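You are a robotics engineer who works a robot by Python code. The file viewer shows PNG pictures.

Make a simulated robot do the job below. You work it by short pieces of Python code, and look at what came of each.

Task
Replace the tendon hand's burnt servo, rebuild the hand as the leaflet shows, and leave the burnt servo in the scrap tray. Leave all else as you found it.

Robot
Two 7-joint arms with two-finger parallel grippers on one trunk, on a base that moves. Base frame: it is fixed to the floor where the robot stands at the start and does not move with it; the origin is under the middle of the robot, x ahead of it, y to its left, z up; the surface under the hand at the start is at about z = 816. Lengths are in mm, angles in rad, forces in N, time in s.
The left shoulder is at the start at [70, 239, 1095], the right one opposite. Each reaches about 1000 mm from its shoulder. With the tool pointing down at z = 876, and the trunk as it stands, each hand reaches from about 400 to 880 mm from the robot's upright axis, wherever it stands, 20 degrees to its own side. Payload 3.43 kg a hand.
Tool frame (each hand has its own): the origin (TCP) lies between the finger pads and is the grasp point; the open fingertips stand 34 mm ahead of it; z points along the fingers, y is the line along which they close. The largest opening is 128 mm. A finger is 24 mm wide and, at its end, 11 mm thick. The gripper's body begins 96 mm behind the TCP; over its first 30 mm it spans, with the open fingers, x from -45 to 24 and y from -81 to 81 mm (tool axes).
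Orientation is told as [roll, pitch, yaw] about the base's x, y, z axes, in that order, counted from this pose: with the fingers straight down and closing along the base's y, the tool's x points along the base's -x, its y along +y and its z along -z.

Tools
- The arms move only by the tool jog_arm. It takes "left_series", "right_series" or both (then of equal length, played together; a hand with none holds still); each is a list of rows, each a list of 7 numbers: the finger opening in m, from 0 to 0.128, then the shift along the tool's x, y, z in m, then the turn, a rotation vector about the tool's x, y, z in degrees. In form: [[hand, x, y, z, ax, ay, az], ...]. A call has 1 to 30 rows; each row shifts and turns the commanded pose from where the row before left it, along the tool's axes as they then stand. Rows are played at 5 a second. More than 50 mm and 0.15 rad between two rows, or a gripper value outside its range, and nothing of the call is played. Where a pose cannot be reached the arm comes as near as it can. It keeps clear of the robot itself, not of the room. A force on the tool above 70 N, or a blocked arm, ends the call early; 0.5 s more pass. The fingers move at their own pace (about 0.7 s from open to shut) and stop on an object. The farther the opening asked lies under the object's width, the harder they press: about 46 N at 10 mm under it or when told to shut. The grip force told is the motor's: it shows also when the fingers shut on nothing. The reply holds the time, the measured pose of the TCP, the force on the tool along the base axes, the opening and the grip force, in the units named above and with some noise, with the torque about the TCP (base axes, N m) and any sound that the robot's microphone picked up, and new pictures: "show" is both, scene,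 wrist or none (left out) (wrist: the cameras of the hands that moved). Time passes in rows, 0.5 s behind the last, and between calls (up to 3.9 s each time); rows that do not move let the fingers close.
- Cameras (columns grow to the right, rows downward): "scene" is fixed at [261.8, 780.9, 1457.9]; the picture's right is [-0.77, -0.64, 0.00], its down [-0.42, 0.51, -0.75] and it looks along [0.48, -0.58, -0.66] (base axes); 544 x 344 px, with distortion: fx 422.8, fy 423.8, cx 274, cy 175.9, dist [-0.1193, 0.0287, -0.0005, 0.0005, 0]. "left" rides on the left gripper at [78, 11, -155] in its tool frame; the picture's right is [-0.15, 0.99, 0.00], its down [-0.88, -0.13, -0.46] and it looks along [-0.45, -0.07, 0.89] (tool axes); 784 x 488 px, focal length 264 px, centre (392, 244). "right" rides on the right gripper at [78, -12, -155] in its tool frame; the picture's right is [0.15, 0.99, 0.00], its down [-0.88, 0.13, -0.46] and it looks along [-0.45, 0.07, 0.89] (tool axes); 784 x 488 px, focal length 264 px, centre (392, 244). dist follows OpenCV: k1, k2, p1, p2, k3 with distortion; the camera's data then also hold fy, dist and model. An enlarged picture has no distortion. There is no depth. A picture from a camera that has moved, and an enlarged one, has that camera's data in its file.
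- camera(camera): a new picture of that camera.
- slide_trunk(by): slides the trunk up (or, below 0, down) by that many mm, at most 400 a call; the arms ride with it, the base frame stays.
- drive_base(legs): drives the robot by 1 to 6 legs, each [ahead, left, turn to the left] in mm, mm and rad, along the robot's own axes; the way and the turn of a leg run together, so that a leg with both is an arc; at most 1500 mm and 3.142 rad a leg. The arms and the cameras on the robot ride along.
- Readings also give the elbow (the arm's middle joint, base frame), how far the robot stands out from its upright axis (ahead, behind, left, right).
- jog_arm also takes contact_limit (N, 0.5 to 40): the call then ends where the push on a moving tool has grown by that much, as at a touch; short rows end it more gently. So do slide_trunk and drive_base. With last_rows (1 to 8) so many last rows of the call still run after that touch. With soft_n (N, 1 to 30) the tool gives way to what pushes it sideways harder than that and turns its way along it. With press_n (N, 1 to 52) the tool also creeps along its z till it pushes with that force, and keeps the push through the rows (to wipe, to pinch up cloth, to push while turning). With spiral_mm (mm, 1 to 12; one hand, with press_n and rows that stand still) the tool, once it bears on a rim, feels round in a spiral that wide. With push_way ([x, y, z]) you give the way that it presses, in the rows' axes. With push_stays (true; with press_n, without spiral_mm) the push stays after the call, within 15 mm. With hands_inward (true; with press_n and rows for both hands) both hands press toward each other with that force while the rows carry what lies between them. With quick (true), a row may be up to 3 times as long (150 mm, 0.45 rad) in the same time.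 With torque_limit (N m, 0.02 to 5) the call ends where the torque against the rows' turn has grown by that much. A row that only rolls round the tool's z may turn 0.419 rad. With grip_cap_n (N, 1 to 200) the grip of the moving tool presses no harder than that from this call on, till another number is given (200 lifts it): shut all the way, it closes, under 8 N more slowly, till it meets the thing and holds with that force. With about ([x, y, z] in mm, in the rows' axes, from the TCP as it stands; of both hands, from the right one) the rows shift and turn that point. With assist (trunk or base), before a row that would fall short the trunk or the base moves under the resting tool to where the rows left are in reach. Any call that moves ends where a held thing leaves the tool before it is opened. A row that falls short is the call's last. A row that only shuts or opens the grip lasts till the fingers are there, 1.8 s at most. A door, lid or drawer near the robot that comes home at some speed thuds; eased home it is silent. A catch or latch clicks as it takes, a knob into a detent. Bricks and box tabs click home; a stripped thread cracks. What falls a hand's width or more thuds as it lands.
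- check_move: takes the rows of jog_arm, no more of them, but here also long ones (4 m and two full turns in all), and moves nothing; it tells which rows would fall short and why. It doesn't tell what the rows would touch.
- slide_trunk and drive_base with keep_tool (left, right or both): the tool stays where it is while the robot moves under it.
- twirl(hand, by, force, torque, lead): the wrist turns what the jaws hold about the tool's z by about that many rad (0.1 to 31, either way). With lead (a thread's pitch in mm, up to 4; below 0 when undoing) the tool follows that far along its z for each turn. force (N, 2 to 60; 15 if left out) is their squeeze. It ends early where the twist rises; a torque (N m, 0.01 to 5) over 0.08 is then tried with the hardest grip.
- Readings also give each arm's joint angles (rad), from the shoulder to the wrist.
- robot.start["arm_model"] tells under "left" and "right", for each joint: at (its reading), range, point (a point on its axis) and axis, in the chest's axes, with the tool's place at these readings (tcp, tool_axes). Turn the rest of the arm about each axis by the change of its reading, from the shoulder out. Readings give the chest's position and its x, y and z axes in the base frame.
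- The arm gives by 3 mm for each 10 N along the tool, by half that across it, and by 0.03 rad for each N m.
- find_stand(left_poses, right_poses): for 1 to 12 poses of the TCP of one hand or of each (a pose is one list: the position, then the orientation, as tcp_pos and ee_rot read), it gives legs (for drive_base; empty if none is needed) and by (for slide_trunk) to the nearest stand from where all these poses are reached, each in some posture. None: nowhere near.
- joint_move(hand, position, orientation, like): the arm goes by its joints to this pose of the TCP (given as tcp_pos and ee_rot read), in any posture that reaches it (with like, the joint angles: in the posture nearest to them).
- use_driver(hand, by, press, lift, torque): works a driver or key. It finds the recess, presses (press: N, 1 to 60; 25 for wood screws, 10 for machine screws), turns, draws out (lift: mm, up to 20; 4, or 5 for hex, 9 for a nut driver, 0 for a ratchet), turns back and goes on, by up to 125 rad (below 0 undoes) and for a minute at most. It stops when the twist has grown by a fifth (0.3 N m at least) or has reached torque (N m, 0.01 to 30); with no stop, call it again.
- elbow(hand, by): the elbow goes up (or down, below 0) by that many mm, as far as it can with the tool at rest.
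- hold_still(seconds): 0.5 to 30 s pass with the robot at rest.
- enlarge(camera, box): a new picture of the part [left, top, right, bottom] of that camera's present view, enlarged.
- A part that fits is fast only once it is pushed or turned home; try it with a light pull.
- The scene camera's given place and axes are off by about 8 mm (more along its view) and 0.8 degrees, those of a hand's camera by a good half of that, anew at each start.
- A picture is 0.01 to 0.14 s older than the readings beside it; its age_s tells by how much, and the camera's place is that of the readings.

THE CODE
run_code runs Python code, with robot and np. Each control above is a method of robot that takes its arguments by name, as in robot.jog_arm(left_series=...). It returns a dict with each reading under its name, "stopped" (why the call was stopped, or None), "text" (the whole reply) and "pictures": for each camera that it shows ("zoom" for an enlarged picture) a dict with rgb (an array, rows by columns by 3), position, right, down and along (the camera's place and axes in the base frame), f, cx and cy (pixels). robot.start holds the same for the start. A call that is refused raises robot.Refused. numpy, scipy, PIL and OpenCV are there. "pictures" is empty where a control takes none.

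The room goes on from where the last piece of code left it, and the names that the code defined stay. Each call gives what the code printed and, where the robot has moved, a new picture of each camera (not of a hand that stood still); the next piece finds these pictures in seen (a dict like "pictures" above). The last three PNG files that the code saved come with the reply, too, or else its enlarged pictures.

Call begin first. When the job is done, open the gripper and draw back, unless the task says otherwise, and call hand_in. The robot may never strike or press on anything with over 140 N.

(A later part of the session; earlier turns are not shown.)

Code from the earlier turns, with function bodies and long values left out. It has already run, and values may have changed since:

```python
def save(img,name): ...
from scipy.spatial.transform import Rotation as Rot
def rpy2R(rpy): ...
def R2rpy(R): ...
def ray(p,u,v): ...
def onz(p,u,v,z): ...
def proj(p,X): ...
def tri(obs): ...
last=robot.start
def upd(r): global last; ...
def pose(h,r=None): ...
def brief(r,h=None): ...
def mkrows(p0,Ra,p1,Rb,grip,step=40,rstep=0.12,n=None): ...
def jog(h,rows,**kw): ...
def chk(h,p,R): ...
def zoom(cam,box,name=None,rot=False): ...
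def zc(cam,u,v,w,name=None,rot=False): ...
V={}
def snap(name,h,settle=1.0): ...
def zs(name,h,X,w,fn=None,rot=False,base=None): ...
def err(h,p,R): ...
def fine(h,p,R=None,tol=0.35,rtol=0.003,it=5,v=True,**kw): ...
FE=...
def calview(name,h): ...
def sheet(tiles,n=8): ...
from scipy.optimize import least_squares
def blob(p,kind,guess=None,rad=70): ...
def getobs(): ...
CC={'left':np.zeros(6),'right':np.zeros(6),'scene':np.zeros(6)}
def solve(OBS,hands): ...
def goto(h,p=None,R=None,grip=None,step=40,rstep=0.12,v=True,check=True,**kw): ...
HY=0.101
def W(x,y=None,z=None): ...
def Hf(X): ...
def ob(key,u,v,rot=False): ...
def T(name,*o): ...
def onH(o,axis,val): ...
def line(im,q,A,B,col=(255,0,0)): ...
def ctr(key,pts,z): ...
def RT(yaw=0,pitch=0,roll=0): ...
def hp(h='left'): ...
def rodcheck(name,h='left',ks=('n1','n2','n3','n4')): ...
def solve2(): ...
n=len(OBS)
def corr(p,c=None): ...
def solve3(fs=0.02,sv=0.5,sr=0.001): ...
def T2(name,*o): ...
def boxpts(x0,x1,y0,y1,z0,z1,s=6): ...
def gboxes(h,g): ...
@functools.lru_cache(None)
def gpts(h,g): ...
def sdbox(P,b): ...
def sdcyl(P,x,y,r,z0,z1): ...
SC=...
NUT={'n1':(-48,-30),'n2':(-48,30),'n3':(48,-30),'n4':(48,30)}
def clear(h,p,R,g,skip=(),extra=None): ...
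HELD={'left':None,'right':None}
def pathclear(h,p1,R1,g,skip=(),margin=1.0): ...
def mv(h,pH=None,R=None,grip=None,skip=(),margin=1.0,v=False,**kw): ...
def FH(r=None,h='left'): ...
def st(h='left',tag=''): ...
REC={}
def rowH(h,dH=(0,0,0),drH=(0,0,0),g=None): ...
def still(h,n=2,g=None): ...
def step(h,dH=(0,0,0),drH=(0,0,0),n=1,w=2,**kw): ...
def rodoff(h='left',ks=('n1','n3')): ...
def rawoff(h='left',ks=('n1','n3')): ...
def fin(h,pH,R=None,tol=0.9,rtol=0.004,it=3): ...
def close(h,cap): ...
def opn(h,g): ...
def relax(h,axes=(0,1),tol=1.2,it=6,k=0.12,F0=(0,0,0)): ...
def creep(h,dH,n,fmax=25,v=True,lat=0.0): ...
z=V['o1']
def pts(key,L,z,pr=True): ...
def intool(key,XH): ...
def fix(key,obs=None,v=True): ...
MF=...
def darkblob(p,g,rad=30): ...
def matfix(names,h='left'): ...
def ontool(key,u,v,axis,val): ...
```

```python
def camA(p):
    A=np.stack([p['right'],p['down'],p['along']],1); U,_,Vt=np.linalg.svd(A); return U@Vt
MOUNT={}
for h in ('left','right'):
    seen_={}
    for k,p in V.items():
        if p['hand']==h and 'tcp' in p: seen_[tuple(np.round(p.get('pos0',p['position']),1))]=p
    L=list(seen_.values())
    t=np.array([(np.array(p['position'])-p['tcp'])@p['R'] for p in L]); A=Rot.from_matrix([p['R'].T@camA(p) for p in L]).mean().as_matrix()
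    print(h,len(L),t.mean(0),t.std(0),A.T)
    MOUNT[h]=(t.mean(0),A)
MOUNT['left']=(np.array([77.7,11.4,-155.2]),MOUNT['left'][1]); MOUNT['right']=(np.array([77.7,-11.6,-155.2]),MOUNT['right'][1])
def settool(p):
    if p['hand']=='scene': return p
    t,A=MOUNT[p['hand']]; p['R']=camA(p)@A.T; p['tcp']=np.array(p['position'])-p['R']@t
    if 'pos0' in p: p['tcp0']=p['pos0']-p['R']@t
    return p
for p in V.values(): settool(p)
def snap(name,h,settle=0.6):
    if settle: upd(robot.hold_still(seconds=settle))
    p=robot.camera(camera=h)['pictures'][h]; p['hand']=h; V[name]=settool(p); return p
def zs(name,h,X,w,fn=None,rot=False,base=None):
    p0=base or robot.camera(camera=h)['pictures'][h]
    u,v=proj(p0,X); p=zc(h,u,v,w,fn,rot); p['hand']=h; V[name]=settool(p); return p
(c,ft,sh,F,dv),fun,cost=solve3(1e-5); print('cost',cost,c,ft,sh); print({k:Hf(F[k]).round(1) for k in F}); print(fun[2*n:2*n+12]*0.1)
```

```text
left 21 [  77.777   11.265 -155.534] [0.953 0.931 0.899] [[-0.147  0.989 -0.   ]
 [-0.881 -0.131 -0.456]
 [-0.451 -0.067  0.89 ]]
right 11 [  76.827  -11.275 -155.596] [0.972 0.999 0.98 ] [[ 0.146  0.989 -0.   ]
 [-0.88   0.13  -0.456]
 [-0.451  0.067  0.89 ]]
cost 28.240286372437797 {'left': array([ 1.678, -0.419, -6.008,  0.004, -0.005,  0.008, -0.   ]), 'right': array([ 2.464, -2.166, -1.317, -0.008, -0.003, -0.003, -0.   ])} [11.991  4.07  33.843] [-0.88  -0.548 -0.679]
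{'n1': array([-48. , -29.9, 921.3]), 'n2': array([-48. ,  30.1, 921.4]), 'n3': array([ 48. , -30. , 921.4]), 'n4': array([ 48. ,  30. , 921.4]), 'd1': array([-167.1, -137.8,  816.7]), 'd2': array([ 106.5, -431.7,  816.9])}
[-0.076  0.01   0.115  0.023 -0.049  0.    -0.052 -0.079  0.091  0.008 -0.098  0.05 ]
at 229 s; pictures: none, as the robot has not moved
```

```python
CC['left']=c['left'][:6];CC['right']=c['right'][:6];FE.update(F)
RZ=921.4; MZ=816.8
for k,(x,y) in NUT.items(): FE[k]=W(x,y,RZ)
def matfix(names,h='left',v=True):
    p=snap('mf',h,0); obs=[]
    for k in names:
        X=W(*MF[k],MZ); z=zs('tmp2',h,X,131,base=p); b=darkblob(z,proj(corr(z),X))
        if b is not None: obs.append((X,(b-[z['cx'],z['cy']])*p['f']/z['f']+[p['cx'],p['cy']]))
    fix('mf',obs,v); return Hf(p['tcp'])
fix('sockR');fix('tipR_g')
top=pts('sockR',[(328,222),(428,202),(444,317),(343,331)],999.8); so=pts('sockR',[(345,255),(421,244),(427,280),(350,291)],999.8)
e=pts('tipR_g',[(317,193),(450,173)],999.8); print('socket in tool',intool('tipR_g',so.mean(0)))
print([ontool('tmp',u,v,2,50).round(1) for u,v in [(357,401),(468,384)]],[ontool('tipR_g',u,v,2,50).round(1) for u,v in [(332,215),(442,198)]])
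d=matfix(['slot1','slot2','pin1','pin2','padh'])
V['tmp']['position']=V['mf']['position'];settool(V['tmp'])
sl=pts('tmp',[(343,318),(446,303),(454,351),(351,366)],MZ); print(intool('tmp',sl.mean(0)))
for n_,key,pp in [('slot1','m1a',[(299,162),(327,165),(324,215),(297,213)]),('slot2','m1a',[(545,196),(572,198),(566,247),(540,245)]),('sq1','m1b',[(285,139),(362,149),(347,211),(272,202)]),('pad','m1c',[(258.5,88)]),('pin1','m1c',[(244.5,316.5)]),('pin2','m1c',[(449.5,346.5)])]:
    print(n_,ctr(key,pp,MZ-sh[2])+sh)
```

```text
fix sockR 2 d [0.05 0.1  0.47] res [-0.01 -0.08  0.01  0.08] true tcp [  -0.18  -20.37 1141.17]
fix tipR_g 3 d [-0.02 -1.2  -0.66] res [ 0.01  0.01 -0.01 -0.01 -0.   -0.01] true tcp [  -0.92  -46.69 1051.05]
sockR [[9.3, -57.9], [-9.5, -58.5], [-9.3, -37.4], [10.1, -37.8]] ctr [  0.15 -47.89 999.8 ]
sockR [[7.2, -51.6], [-7.1, -51.3], [-7.2, -44.7], [7.5, -44.9]] ctr [  0.12 -48.12 999.8 ]
tipR_g [[8.6, -57.9], [-10.3, -57.9]] ctr [ -0.86 -57.86 999.8 ]
socket in tool [ 1.188 -1.107 51.257]
[array([ 7.8, -7.8, 50. ]), array([ 7.8,  8. , 50. ])] [array([ 7.8, -7.9, 50. ]), array([ 7.9,  7.7, 50. ])]
fix mf 5 d [-0.28 -1.26 -1.12] res [-0.22 -0.31 -0.04 -0.04  0.04 -0.49  0.12 -0.12  0.08  0.8 ] true tcp [  68.19 -313.93  881.53]
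tmp [[77.3, -329.8], [62.0, -329.7], [61.9, -322.3], [77.4, -322.4]] ctr [  69.64 -326.06  816.8 ]
[11.835 -1.441 64.783]
slot1 [  70.265 -396.244  816.8  ]
slot2 [  70.16  -326.229  816.8  ]
sq1 [  70.227 -246.429  816.8  ]
pad [ -79.663 -396.067  816.8  ]
pin1 [  -9.73  -396.149  816.8  ]
pin2 [  -9.746 -326.255  816.8  ]
at 229 s; pictures: 585_zoom.png, 586_zoom.png, 587_zoom.png
```

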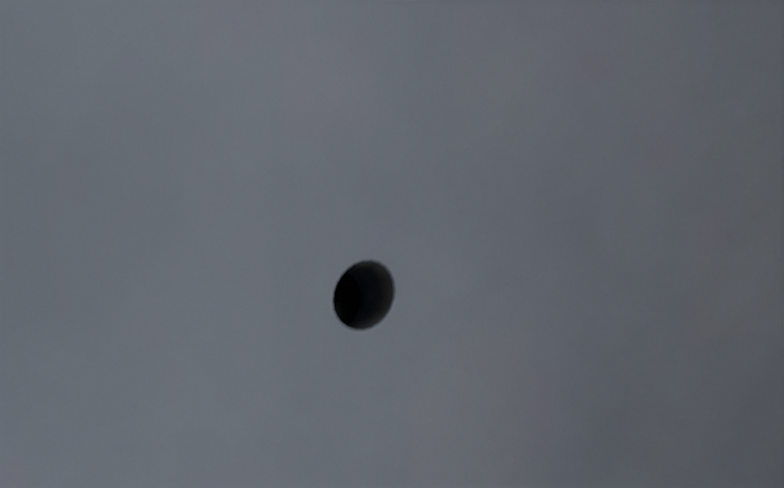

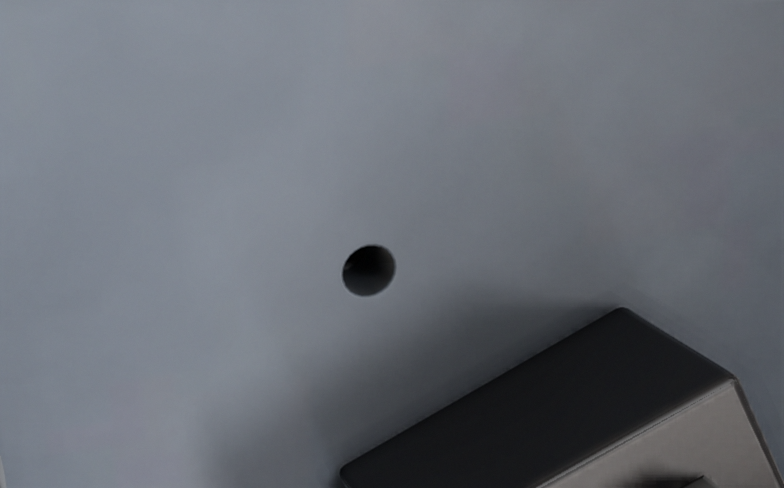

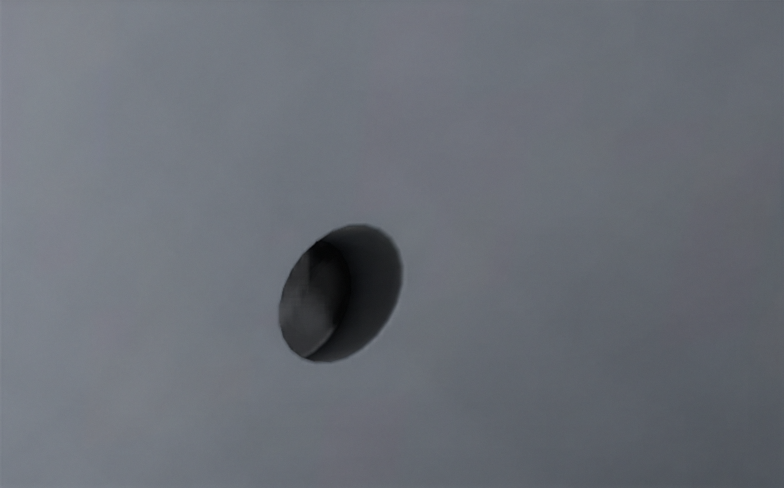

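```python
def fix(key,obs=None,v=True):
    p=V[key]
    if 'cam0' not in p: p['cam0']={k:np.array(p.get('pos0',p[k]) if k=='position' else p[k]) for k in('position','right','down','along')}
    p.update(p['cam0']); settool(p); q=corr(p); t0=p['tcp'].copy()
    if obs is None:
        obs=[]
        for k in NUT:
            g=proj(q,FE[k]); b=blob(p,'n',g,rad=25) if (0<g[0]<784 and 0<g[1]<488) else None
            if b: obs.append((FE[k],b[1]))
    def res(x):
        Rx=Rot.from_rotvec(x[3:]/1000).as_matrix()
        return np.concatenate([(proj(q,t0+(X-x[:3]-t0)@Rx)-uv)*np.linalg.norm(X-q['position'])/q['f']/0.1 for X,uv in obs]+[x[:3]/1.2,x[3:]/[1.5,1.5,3]])
    s=least_squares(res,np.zeros(6)); Rx=Rot.from_rotvec(s.x[3:]/1000).as_matrix()
    p['position']=t0+s.x[:3]+Rx@(p['position']-t0)
    for k in('right','down','along'): p[k]=Rx@p[k]
    settool(p); p['nobs']=len(obs); p['rms']=float(np.sqrt(np.mean((s.fun[:-6]*0.1)**2))) if obs else 9
    if v: e=R2rpy(p['R']); print('fix',key,len(obs),'rms %.2f'%p['rms'],'true tcp',Hf(p['tcp']).round(2),'deg',np.degrees(e-[0,0,HY]).round(2))
    return s.x
def tiny(): save(np.zeros((8,8,3),np.uint8),'z.png')
def servo(h,tgt,loc,axes=(0,1),tol=0.4,it=10):
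    m=np.zeros(3); m[list(axes)]=1
    for i in range(it):
        e=(np.array(tgt,float)-loc())*m
        if np.linalg.norm(e)<tol: break
        if np.linalg.norm(e)>15: raise RuntimeError('servo error too large %s'%e)
        step(h,e*(1 if np.linalg.norm(e)>2 else 0.7),w=2)
    print('servo',i,e.round(2))
    return e
loc=lambda: matfix(['slot1','pin1','pin2','padh'],v=False)
servo('left',(70,-324.7,881.5),loc); matfix(['slot1','pin1','pin2','padh'])
creep('left',(0,0,-2),10,fmax=4,lat=0.1)
zs('o1','scene',W(70,-326,840),91,'a.png');
```

```text
servo 2 [ 0.23 -0.17  0.  ]
fix mf 4 rms 0.49 true tcp [  69.76 -324.53  881.07] deg [-0.2   0.14 89.57]
[  70.68 -321.6   878.4 ] [ 0.   0.1 -0.2] 17.3  
[  72.02 -322.24  875.9 ] [-0.1  0.1 -0. ] 17.3  
[  70.69 -321.5   872.9 ] [-0.1 -0.2 -0.2] 17.3  
[  70.07 -322.64  872.5 ] [-0.  -0.1  0. ] 17.3  
[  71.22 -322.25  870.3 ] [-0.3 -0.  -0. ] 17.3  
[  71.58 -322.59  868.4 ] [-0.4 -0.7  0.2] 17.3  
[  71.53 -322.09  866.4 ] [ 0.  -0.6  0. ] 17.3  
[  71.79 -322.51  866.1 ] [-0.6  0.6  3. ] 17.3  
[  71.9  -322.42  866.1 ] [-1.4  0.5  6.4] 17.3
at 237 s; pictures: scene, left, a.png
```

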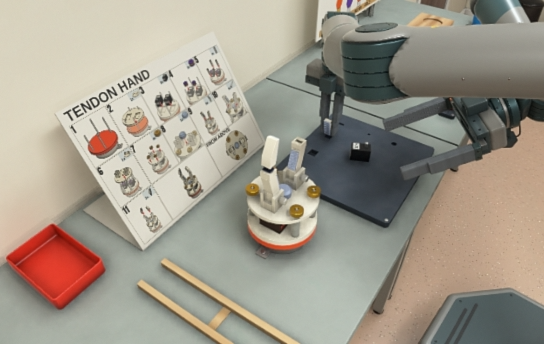

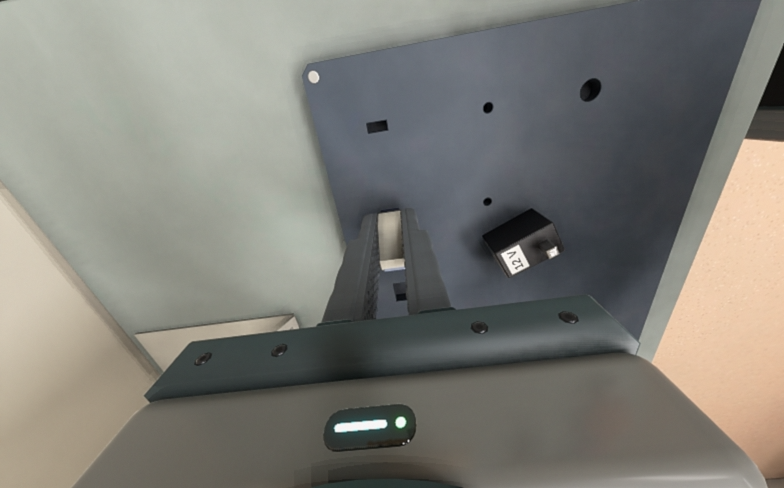

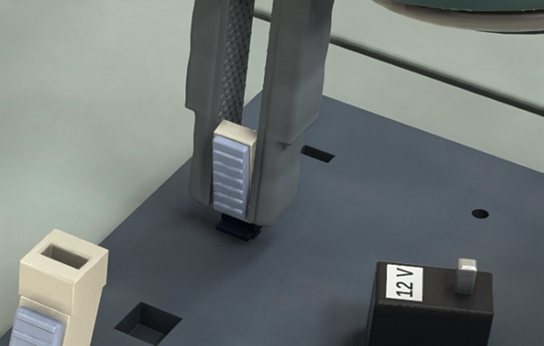

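```python
relax('left',(0,1,2),tol=1.5,k=0.25); REC['tipR_park']=(pose('left'),matfix(['slot1','pin1','pin2','padh']))
opn('left',0.036); HELD['left']=None
zs('tipR_parked','left',W(70,-332,826),131,'a.png'); print([ontool('tipR_parked',u,v,2,50) for u,v in [(392,244)]])
step('left',(0,0,70),n=2)
SC['tipRp']=('b',(61,79,-336,-306,816,876))
mv('left',(60,-200,1130),RT(60),v=True)
mv('left',(0,47,1130),RT(-30),v=True)
mv('left',(0,47,1105),RT(-90),v=True)
def rodloc(h='left',X=(0,0,921),w=131,v=False):
    p=snap('rl',h,0); obs=[]
    for k in NUT:
        if k not in SC: continue
        u,v_=proj(p,FE[k])
        if not(20<u<764 and 12<v_<300): continue
        z=zs('tmp2',h,FE[k],131,base=p); b=blob(z,'n',proj(corr(z),FE[k]),rad=25)
        if b: obs.append((FE[k],(b[1]-[z['cx'],z['cy']])*p['f']/z['f']+[p['cx'],p['cy']]))
    if len(obs)<2: raise RuntimeError('rods not seen')
    fix('rl',obs,v); return Hf(p['tcp'])
mv('left',(0,47,1050),RT(-90),contact_limit=4,v=True); fin('left',(0,47,1050),RT(-90)); rodloc(v=True)
servo('left',(0,47.5,1051),rodloc,tol=0.6)
zs('o1','right',W(0,30,1020),131,'b.png',True);
```

```text
relaxed 3 left H [  71.81 -323.32  866.2 ] deg [ 0.    0.17 90.01] F [0.2 0.3 0.7] T [ 0.01 -0.01 -0.03] gap 17.3 gf 31.6  
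fix mf 4 rms 0.33 true tcp [  70.7  -324.76  868.23] deg [-0.28  0.17 90.23]
[array([ 4.078,  2.581, 50.   ])]
 left H [  61.78 -198.17 1129.7 ] deg [-0.34  0.   59.99] F [0.1 0.7 0.5] T [-0.02 -0.03  0.01] gap 35.9 gf 0.1  
   clearance (36.6, 'tipRp')
 left H [  -1.12   43.   1132.2 ] deg [  0.29   0.17 -29.74] F [-0.3  0.5 -0.4] T [ 0.04 -0.01  0.  ] gap 35.9 gf 0.0  
   clearance (37.9, 'tipL')
 left H [   0.03   50.42 1106.1 ] deg [ -0.34   0.29 -90.07] F [-1.  -0.1  0.3] T [0.   0.01 0.  ] gap 35.9 gf 0.0  
   clearance (15.8, 'tipL')
 left H [  -0.1    47.12 1051.  ] deg [ -0.11  -0.17 -90.18] F [-0.3 -0.3 -0.4] T [-0.   -0.02  0.03] gap 35.9 gf 0.0  
   clearance (8.9, 'tipL')
fix rl 2 rms 0.01 true tcp [  -1.42   47.16 1049.87] deg [  0.18  -0.04 -90.01]
servo 2 [-0.37  0.44  0.  ]
at 256 s; pictures: scene, left, a.png, b.png
```

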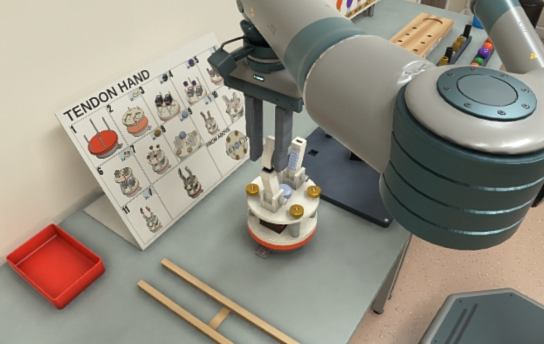

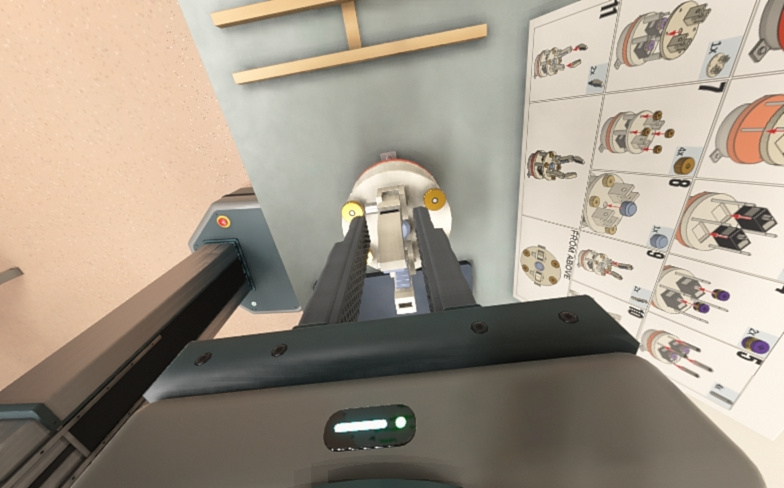

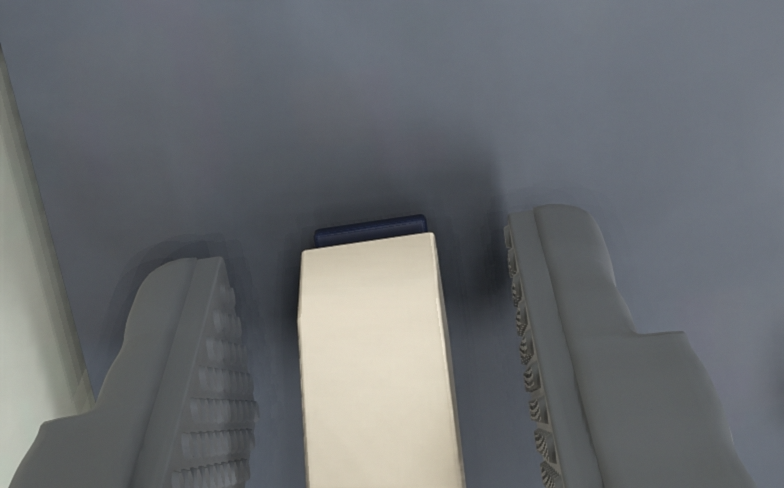

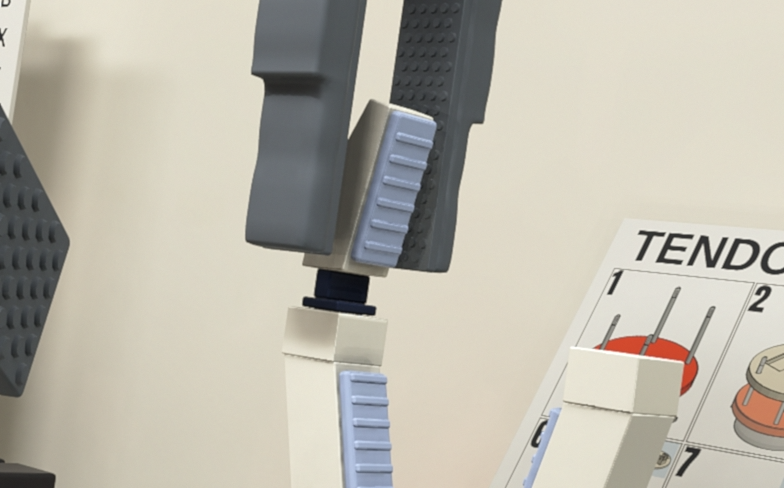

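```python
close('left',35); relax('left',(0,1,2),tol=1.5,k=0.25)
REC['tipL_home']=(pose('left'),rodloc(v=True)); zs('tipL_g','left',W(0,49,1010),131,'a.png')
creep('left',(0,0,2.5),9,fmax=22,lat=0.1)
del SC['tipL']; HELD['left']=boxpts(-16,12,-9,9,-8,64)
zs('o1','right',W(0,30,1020),131,'b.png',True);
```

```text
relaxed 0 left H [   0.13   48.4  1050.1 ] deg [  0.    -0.17 -90.07] F [ 0.2 -0.1  1.2] T [ 0.03  0.03 -0.02] gap 17.1 gf 31.4  
fix rl 3 rms 0.01 true tcp [  -0.08   47.36 1050.4 ] deg [  0.05  -0.18 -90.02]
[   1.16   47.69 1051.3 ] [-0.5 -0.1 -2.1] 17.1  
[   1.17   47.79 1051.9 ] [-1.4 -1.2 -8.9] 17.0  
[   0.24   48.49 1057.3 ] [-0.5 -0.7 -6.8] 17.0  
[   1.84   48.43 1060.3 ] [-0.1 -0.3 -1.7] 17.0 ['heard: pop'] 
[   1.31   48.18 1062.7 ] [ 0.3  0.2 -0.5] 17.0  
[   1.83   47.33 1064.7 ] [-0.3 -0.6  0.4] 17.0  
[   1.56   47.65 1066.8 ] [ 0.2  0.  -0.4] 17.0  
[   0.79   49.04 1067.8 ] [-0. -0. -0.] 17.0  
[   2.24   48.39 1072.1 ] [-0.   0.1  0.1] 17.0
at 266 s; pictures: scene, left, a.png, b.png
```

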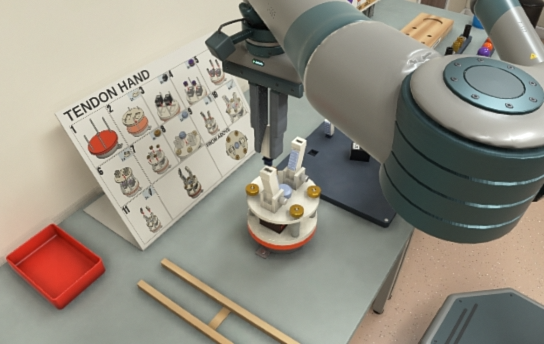

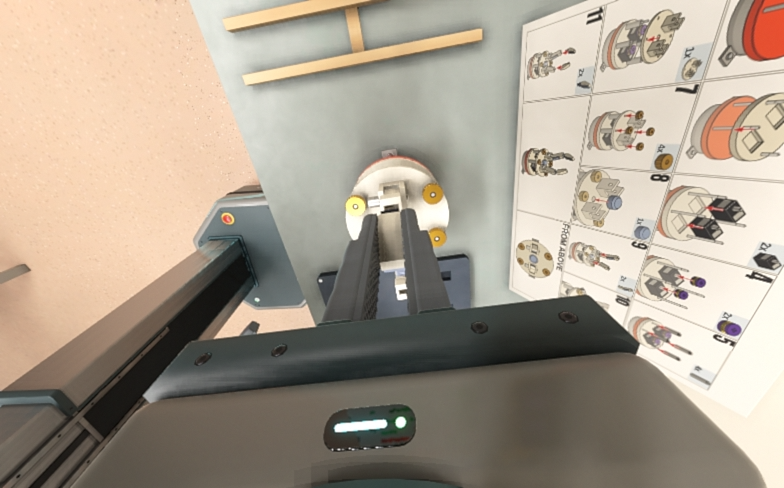

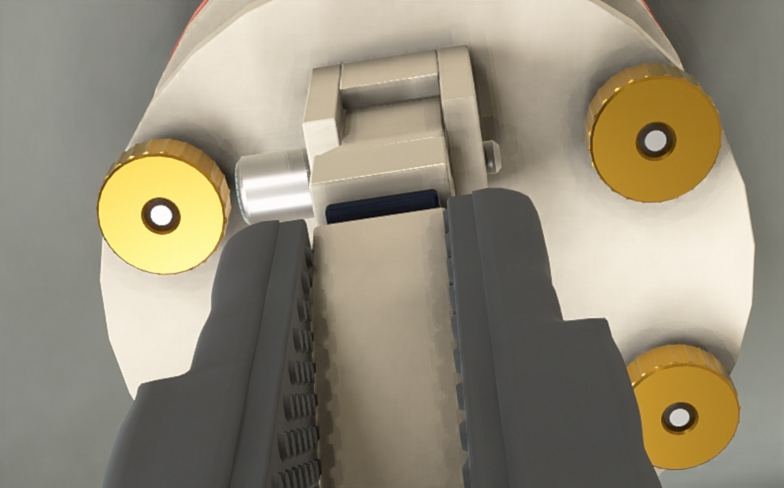

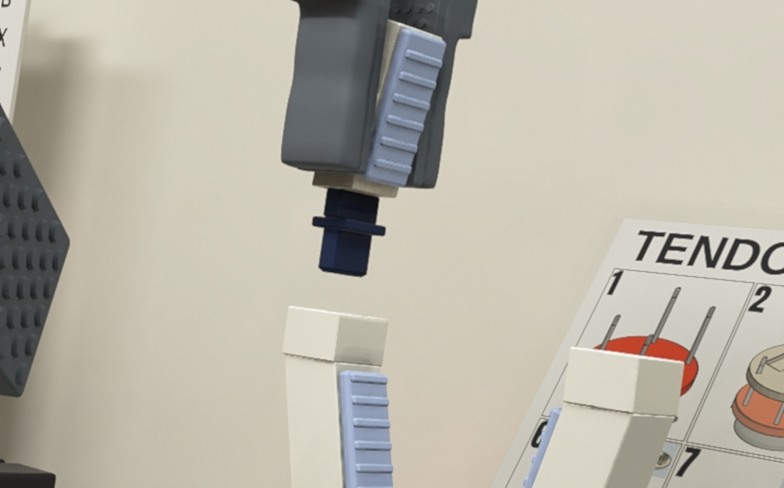

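```python
mv('left',(10,40,1110),RT(-90),margin=0)
mv('left',(70,-200,1100),RT(-90),v=True)
mv('left',(70,-397,980),RT(-90),v=True); print(last['left_joint angles'],last['left_elbow'])
mv('left',(70,-397,886),RT(-90),v=True,contact_limit=4); fin('left',(70,-397,885),RT(-90))
loc=lambda v=False: matfix(['pin1','pin2','padh','sq1'],v=v)
loc(True); servo('left',(70,-396.7,883),loc,axes=(0,1)); loc(True)
creep('left',(0,0,-2),12,fmax=4,lat=0.1)
zs('o1','scene',W(70,-370,840),91,'a.png');
```

```text
left H [  71.61 -200.37 1101.2 ] deg [  0.11  -0.23 -90.24] F [-0.1 -1.1  0.2] T [ 0.03 -0.03 -0.01] gap 17.0 gf 32.0  
   clearance (43.8, 'proxR')
 left H [  70.45 -399.27  977.2 ] deg [  0.17   0.17 -89.95] F [-0.2 -0.1 -0.3] T [-0.   -0.01  0.02] gap 17.0 gf 31.8  
   clearance (59.9, 'tipRp')
[1.367, 0.215, -1.473, 1.246, 1.356, -1.559, -0.445] [507.7, 198.9, 1227.4]
 left H [  66.88 -394.79  887.3 ] deg [ -0.06   0.29 -89.9 ] F [ 0.  -0.5 -1.2] T [0.02 0.01 0.02] gap 17.0 gf 31.8  
   clearance (6.0, 'mat')
fix mf 3 rms 0.02 true tcp [  70.28 -398.2   886.45] deg [  0.19  -0.28 -89.72]
servo 8 [-0.16  0.3  -0.  ]
fix mf 3 rms 0.02 true tcp [  70.16 -397.    885.85] deg [  0.07  -0.17 -89.74]
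[  70.51 -394.65  883.5 ] [ 0.3  0.  -0.2] 17.0  
[  71.54 -394.45  882.  ] [-0.1  0.2  0. ] 17.0  
[  71.23 -395.53  878.7 ] [ 0.1 -0.1 -0.2] 17.0  
[  69.75 -395.28  876.4 ] [ 0.  0. -0.] 17.0  
[  70.84 -396.39  875.1 ] [-0.2 -0.1 -0.1] 17.0  
[  69.59 -394.86  872.3 ] [-0.4  0.1 -0.4] 17.0  
[  70.8  -395.79  869.7 ] [ 0.3 -0.1  0.3] 17.0  
[  70.92 -394.59  868.1 ] [-0.2 -1.2  0.2] 17.0  
[  70.66 -394.16  867.2 ] [-0.  -1.8  0.7] 17.0  
[  69.92 -395.5   864.7 ] [ 0.1 -2.5  0.8] 17.0  
[  69.9 -395.7  864.5] [ 0.7 -0.5  4.1] 17.0
at 291 s; pictures: scene, left, a.png
```

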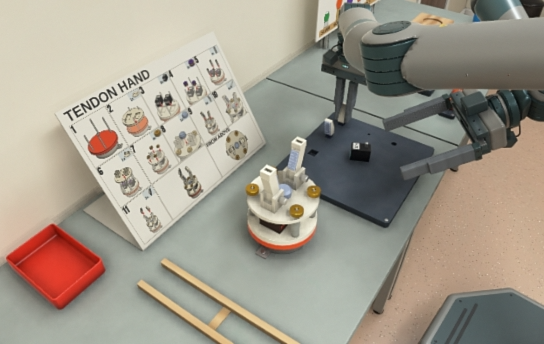

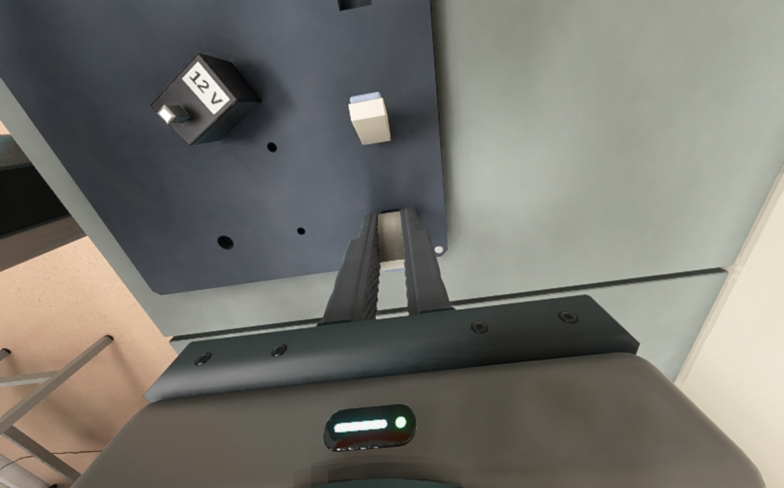

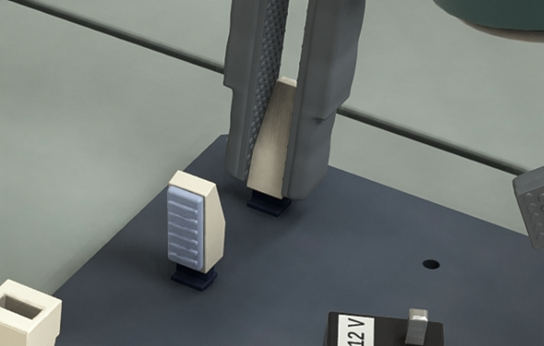

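```python
relax('left',(0,1,2),tol=1.5,k=0.25); REC['tipL_park']=(pose('left'),loc(True))
opn('left',0.036); HELD['left']=None
step('left',(0,0,80),n=2)
SC['tipLp']=('b',(61,79,-416,-386,816,876))
mv('left',(70,-330,1000),RT(-45))
mv('right',(-200,-400,1080),RT(20,-40),v=True)
mv('right',(-100,-700,1120),RT(0,0),v=True); print(last['right_joint angles'],last['right_elbow'])
mv('left',(20,-300,950),RT(0),grip=0.06,v=True)
matfix(['pin1','pin2','padh','slot1'][:3]); z=zs('ns','left',W(-12,-298,845),131,'a.png')
z.update({k:V['mf'][k] for k in('position','right','down','along')}); settool(z);
```

```text
relaxed 2 left H [  70.2  -395.73  864.5 ] deg [  0.11  -0.11 -90.36] F [-0.5 -0.4  0.9] T [ 0.04 -0.01 -0.02] gap 17.0 gf 30.9  
fix mf 3 rms 0.02 true tcp [  69.74 -396.46  866.23] deg [ -0.07  -0.1  -90.23]
Traceback (most recent call last):
  File "code49", line 7, in <module>
    mv('right',(-200,-400,1080),RT(20,-40),v=True)
    ~~^^^^^^^^^^^^^^^^^^^^^^^^^^^^^^^^^^^^^^^^^^^^
  File "code28", line 53, in mv
    r=goto(h,p,R,grip,v=False,**kw)
  File "code15", line 11, in goto
    if 'every row is in reach' not in t: raise RuntimeError(t)
                                         ^^^^^^^^^^^^^^^^^^^^^
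RuntimeError: right hand would fall short: row 6, 7 (row 6: joint 4 at its end (1 is at the shoulder); short by 29.0 mm and 0.052 rad; the last pose is in reach with the trunk moved by 100.0 mm; with assist the robot looks for a place from which the rows are in reach)
at 297 s; pictures: scene, left, 783_zoom.png, 784_zoom.png, 785_zoom.png
```

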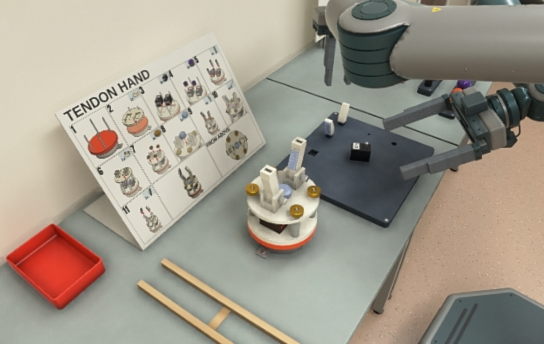

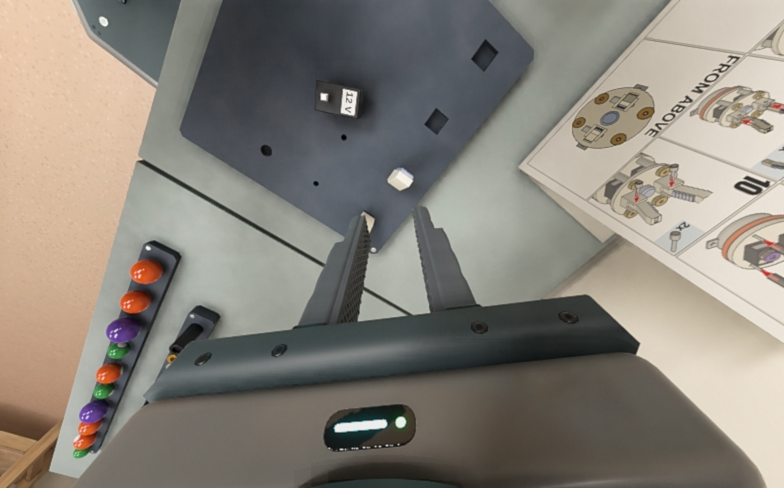

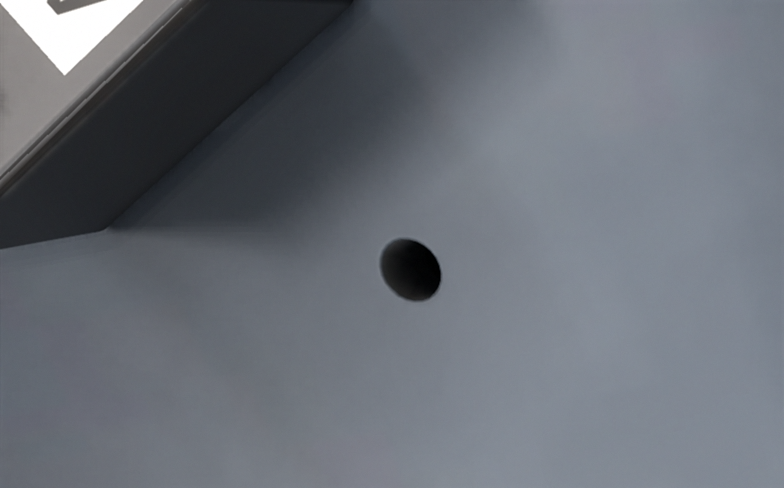

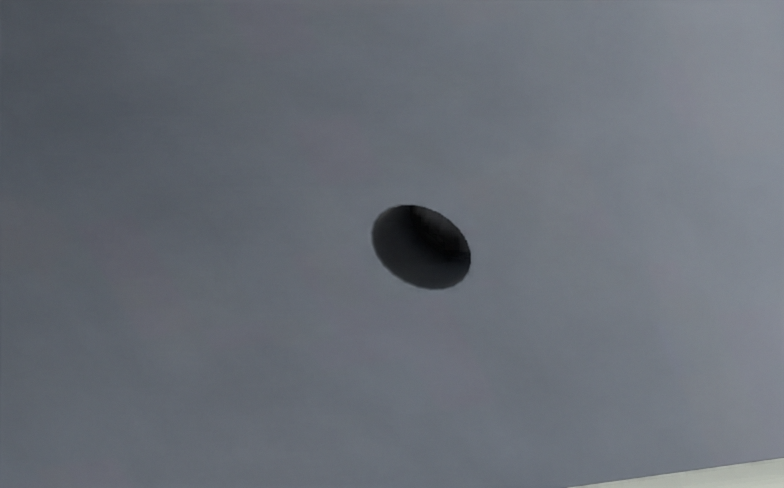

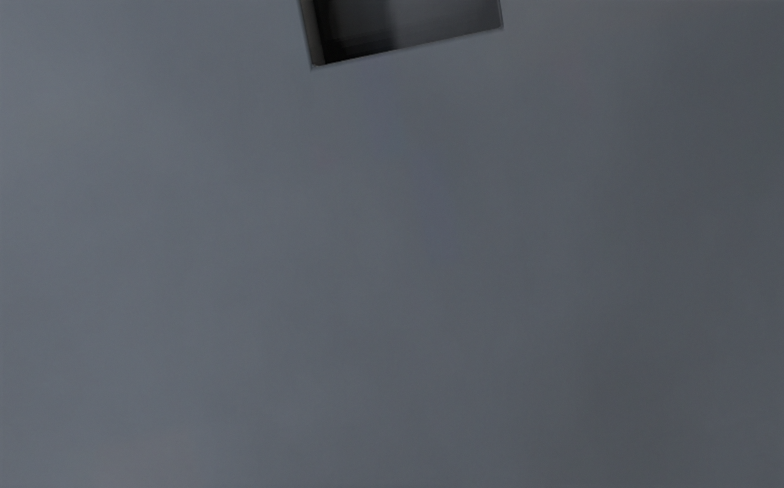

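```python
def rstow():
    mv('right',(-160,-400,1060),RT(20,-20)); mv('right',(-100,-700,1100),RT(0,0))
rstow(); print(last['right_joint angles'],last['right_elbow'])
mv('left',(20,-300,950),RT(0),grip=0.06,v=True)
def matview(name,X,w,names,fn=None):
    matfix(names); z=zs(name,'left',W(X),w,fn)
    z.update({k:V['mf'][k] for k in('position','right','down','along')}); return settool(z)
matview('ns',(-12,-298,845),131,['pin1','pin2','padh'],'a.png');
```

```text
[1.95, 0.894, -1.955, 1.967, 1.752, -1.405, 0.909] [363.7, -655.0, 1389.9]
 left H [  19.64 -297.63  949.1 ] deg [0.57 0.06 0.23] F [-0.  -0.3  0.7] T [-0.01  0.01  0.02] gap 60.0 gf 0.0  
   clearance (49.4, 'tipRp')
fix mf 3 rms 0.01 true tcp [  19.47 -299.82  950.2 ] deg [0.42 0.03 0.27]
at 304 s; pictures: scene, right, left, a.png
```

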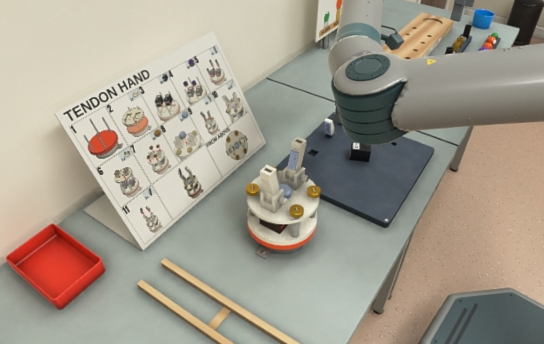

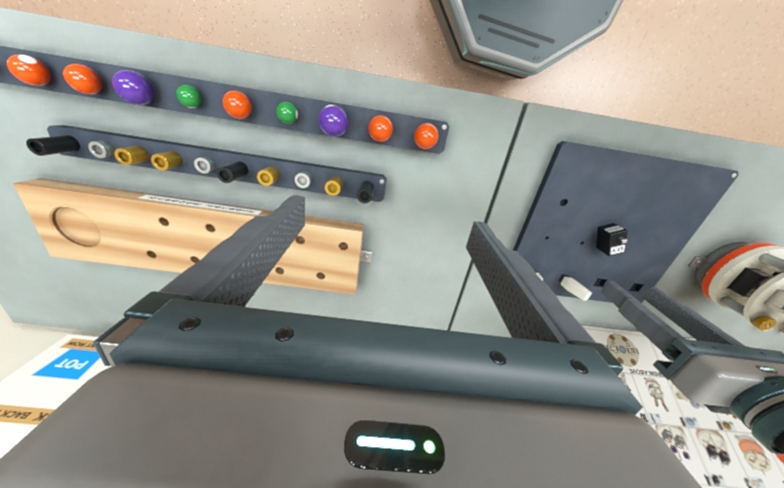

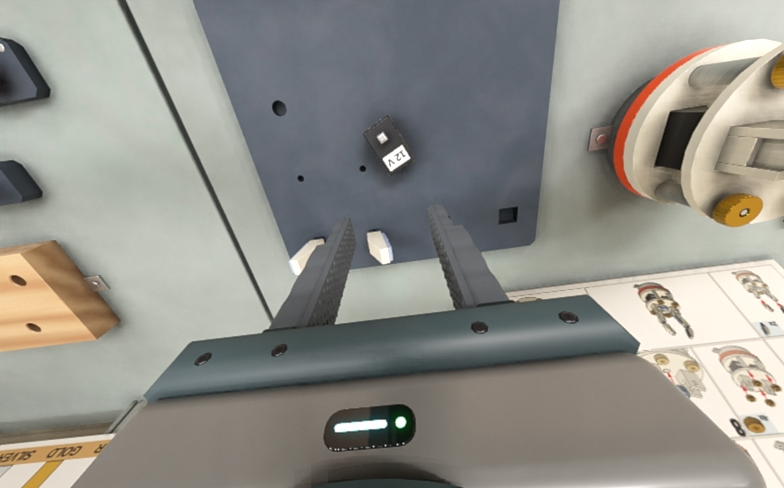

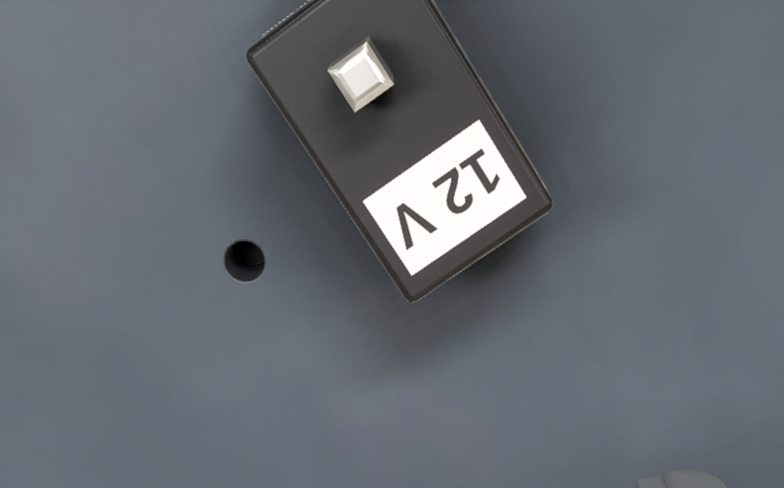

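```python
matview('ns',(-32,-298,845),131,['pin1','pin2','padh'],'a.png');
mv('left',(-70,-330,930),RT(0))
matview('ns2',(-32,-298,840),131,['pin1','pin2','padh'],'b.png');
```

```text
fix mf 3 rms 0.01 true tcp [  19.48 -299.82  950.19] deg [0.42 0.03 0.27]
fix mf 2 rms 0.01 true tcp [ -69.62 -329.17  930.81] deg [-0.6  -0.3   0.27]
at 305 s; pictures: scene, left, a.png, b.png
```

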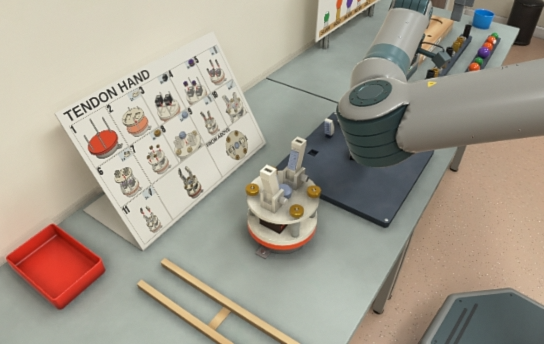

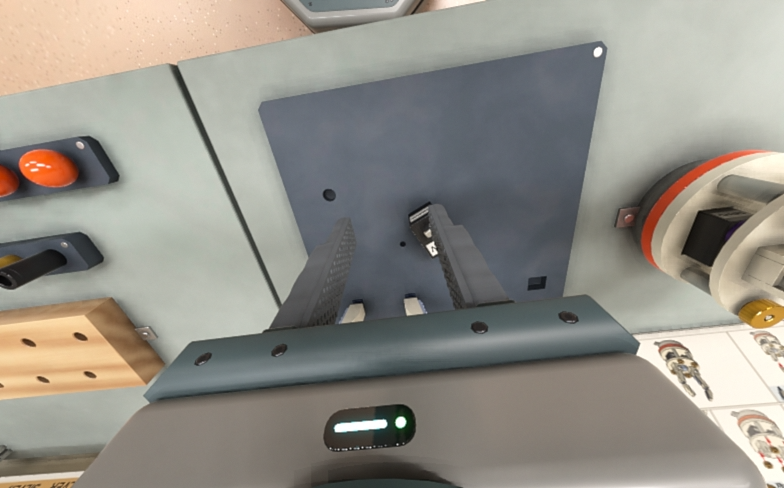

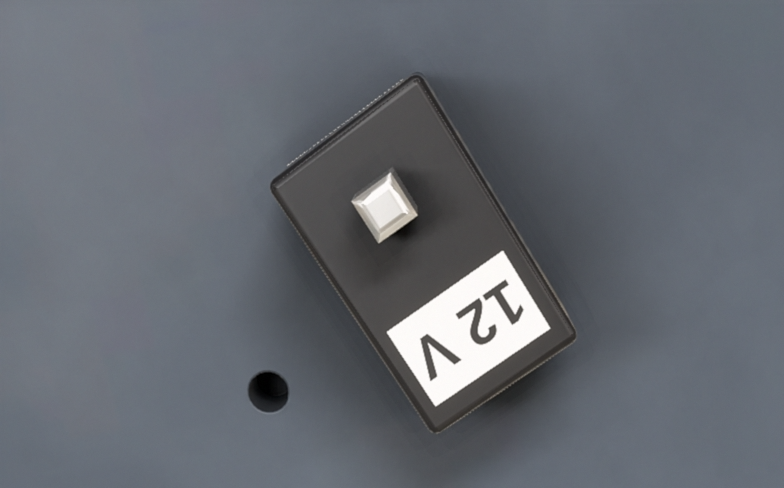

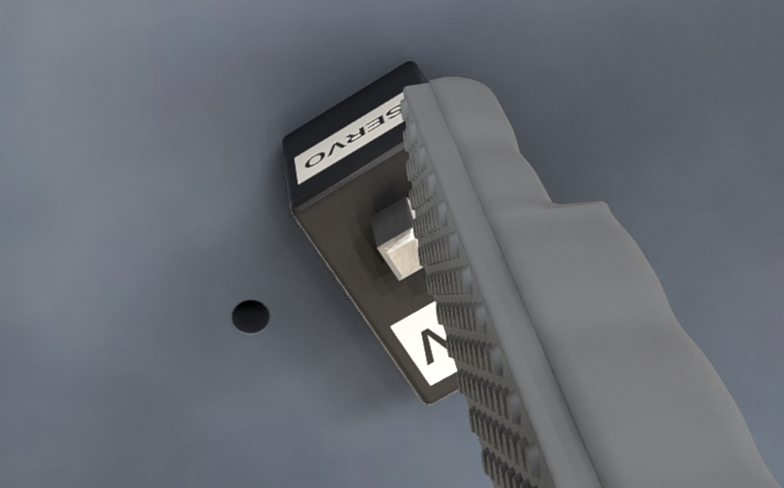

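```python
T('label a',('ns',387,332),('ns2',391,325)); T('label b',('ns',435,406),('ns2',430,386)); T('shaft',('ns',381,242),('ns2',399,280))
A=pts('ns',[(269,184),(419,71),(579,338),(435,435)],846.8); sh_=pts('ns',[(351,201),(394,168),(418,213),(381,242)],858)
d=(A[3]-A[0])+(A[2]-A[1]); ang=np.degrees(np.arctan2(d[1],d[0])); print(ang,np.linalg.norm(A[1]-A[0]),np.linalg.norm(A[3]-A[0]))
ds=(sh_[3]-sh_[0])+(sh_[2]-sh_[1]); print('shaft ang',np.degrees(np.arctan2(ds[1],ds[0])))
NS=(A.mean(0),ang); tiny()
```

```text
label a [ -22.1 -301.   850.5] [0.11 0.11]
label b [  -9.6 -295.3  851.4] [0.01 0.01]
shaft [ -36.7 -299.4  862.6] [0.16 0.16]
ns [[-46.2, -315.7], [-58.2, -290.2], [-15.9, -270.6], [-4.0, -296.2]] ctr [ -31.07 -293.18  846.8 ]
ns [[-42.6, -302.9], [-46.2, -295.8], [-39.5, -293.3], [-36.3, -299.4]] ctr [ -41.13 -297.85  858.  ]
24.832492403282355 28.265101570856043 46.51809814479946
shaft ang 24.6939577464556
at 305 s; pictures: z.png
```

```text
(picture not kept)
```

```python
del SC['newservo']
mv('left',(-31.5,-293,915),RT(24.8),grip=0.044); fin('left',(-31.5,-293,905),RT(24.8))
loc=lambda v=False: matfix(['pin1','pin2','padh','sq2'],v=v)
servo('left',(-31.5,-293.1,905),loc,tol=0.8)
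step('left',(0,0,-38),n=2,contact_limit=4); st(); loc(True)
close('left',20); st()
step('left',(0,0,25),n=2,w=3); st()
HELD['left']=boxpts(-23,23,-14,14,0,50)
mv('left',(-100,-320,880),RT(0),v=True); fin('left',(-100,-320,874),RT(0))
creep('left',(0,0,-2),8,fmax=3,v=False); st()
relax('left',(0,1,2),tol=1.5,k=0.25); opn('left',0.044); HELD['left']=None
step('left',(0,0,60),n=2); SC['newservo']=('b',(-124,-76,-335,-305,816,864))
mv('left',(-60,-320,940),RT(0))
matview('ns',(-100,-320,845),131,['pin1','pin2','padh'],'a.png');
```

```text
servo 5 [ 0.24 -0.18 -0.  ]
 left H [ -29.41 -290.65  866.7 ] deg [-0.11  0.   24.69] F [ 0.3  0.  -0.3] T [ 0.    0.03 -0.03] gap 44.2 gf 0.1  
fix mf 2 rms 0.04 true tcp [ -29.67 -293.82  866.87] deg [-0.06 -0.08 24.37]
 left H [ -29.66 -291.12  866.6 ] deg [ 0.23  0.11 24.58] F [-0.3 -0.1  0.1] T [-0.01  0.01  0.01] gap 27.8 gf 18.4  
 left H [ -30.47 -292.15  892.6 ] deg [ 0.23  0.11 24.58] F [-0.4  0.3 -0.6] T [-0.02 -0.02 -0.02] gap 27.8 gf 18.6  
 left H [ -97.3  -319.85  881.4 ] deg [0.   0.11 0.17] F [ 0.3 -0.1 -0.5] T [ 0.03 -0.02  0.  ] gap 27.8 gf 18.8  
   clearance (14.0, 'mat')
 left H [-100.94 -320.08  865.4 ] deg [0.   0.06 0.06] F [-1.2  1.1  8.6] T [ 0.02 -0.04  0.01] gap 27.8 gf 18.4  
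relaxed 3 left H [-101.05 -319.17  866.4 ] deg [0.11 0.34 0.17] F [-0.3 -0.3  0.5] T [-0.01 -0.03  0.01] gap 27.8 gf 17.6  
fix mf 2 rms 0.03 true tcp [ -58.16 -323.12  939.42] deg [-0.22  0.13  0.17]
at 332 s; pictures: scene, left, a.png
```

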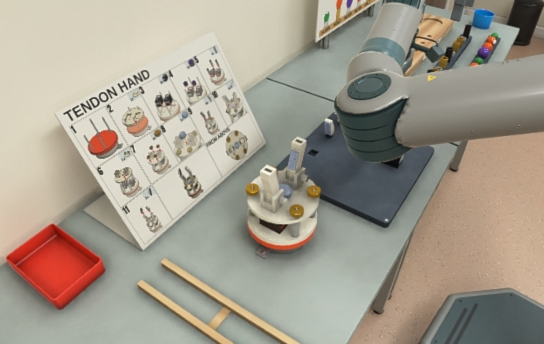

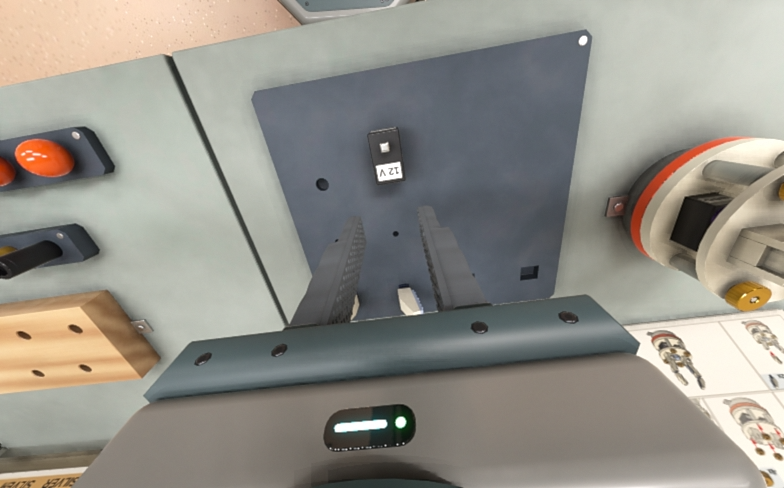

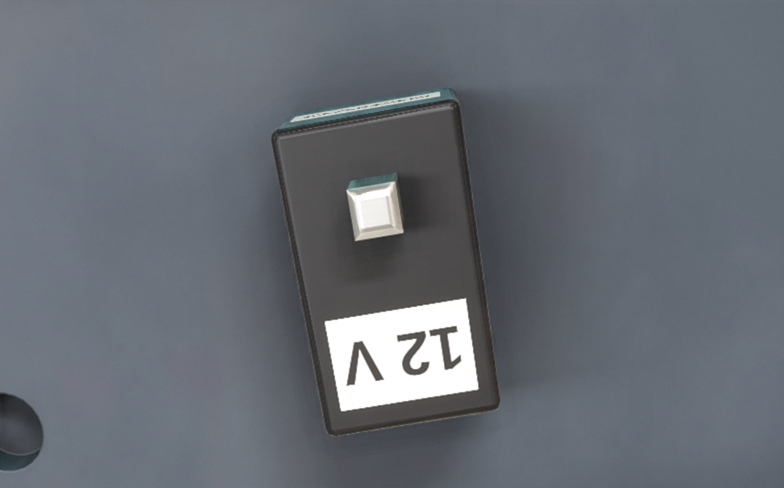

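```python
mv('left',(-80,-200,1000),RT(0),grip=0.024,v=True)
mv('left',(-120,-60,990),RT(0,-25),v=True)
mv('left',(-115,-36,950),RT(0,-55),v=True); print(last['left_joint angles'],last['left_elbow'])
mv('left',(-90,-36,941),RT(0,-85),v=True); print(last['left_joint angles'],last['left_elbow'])
mv('right',(-100,-450,1080),RT(40,-20),v=True)
mv('right',(-50,-230,1010),RT(78,-62),v=True); print(last['right_joint angles'],last['right_elbow'])
fin('left',(-70,-36,939.5),RT(0,-85)); st()
zs('o1','right',W(-25,-36,932),131,'b.png',True); zs('l1','left',W(-25,-36,932),131,'a.png',True);
```

```text
left H [ -82.46 -202.15 1001.6 ] deg [ 0.06 -0.06 -0.23] F [-0.2  0.   0.7] T [ 0.03  0.06 -0.01] gap 24.1 gf 0.0  
   clearance (46.1, 'newservo')
 left H [-119.5   -59.89  988.9 ] deg [ -0.17 -25.32  -0.23] F [-0.  -0.1 -0.5] T [0.   0.   0.02] gap 24.1 gf 0.2  
   clearance (55.4, 'n1')
Traceback (most recent call last):
  File "code54", line 4, in <module>
    mv('left',(-115,-36,950),RT(0,-55),v=True); print(last['left_joint angles'],last['left_elbow'])
    ~~^^^^^^^^^^^^^^^^^^^^^^^^^^^^^^^^^^^^^^^^
  File "code28", line 53, in mv
    r=goto(h,p,R,grip,v=False,**kw)
  File "code15", line 11, in goto
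    if 'every row is in reach' not in t: raise RuntimeError(t)
                                         ^^^^^^^^^^^^^^^^^^^^^
RuntimeError: left hand would fall short: row 3, 4 (row 3: joint 4 at its end (1 is at the shoulder); short by 9.0 mm and 0.105 rad; another posture of the arm reaches the last pose; with assist the robot looks for a place from which the rows are in reach)
at 336 s; pictures: scene, left
```

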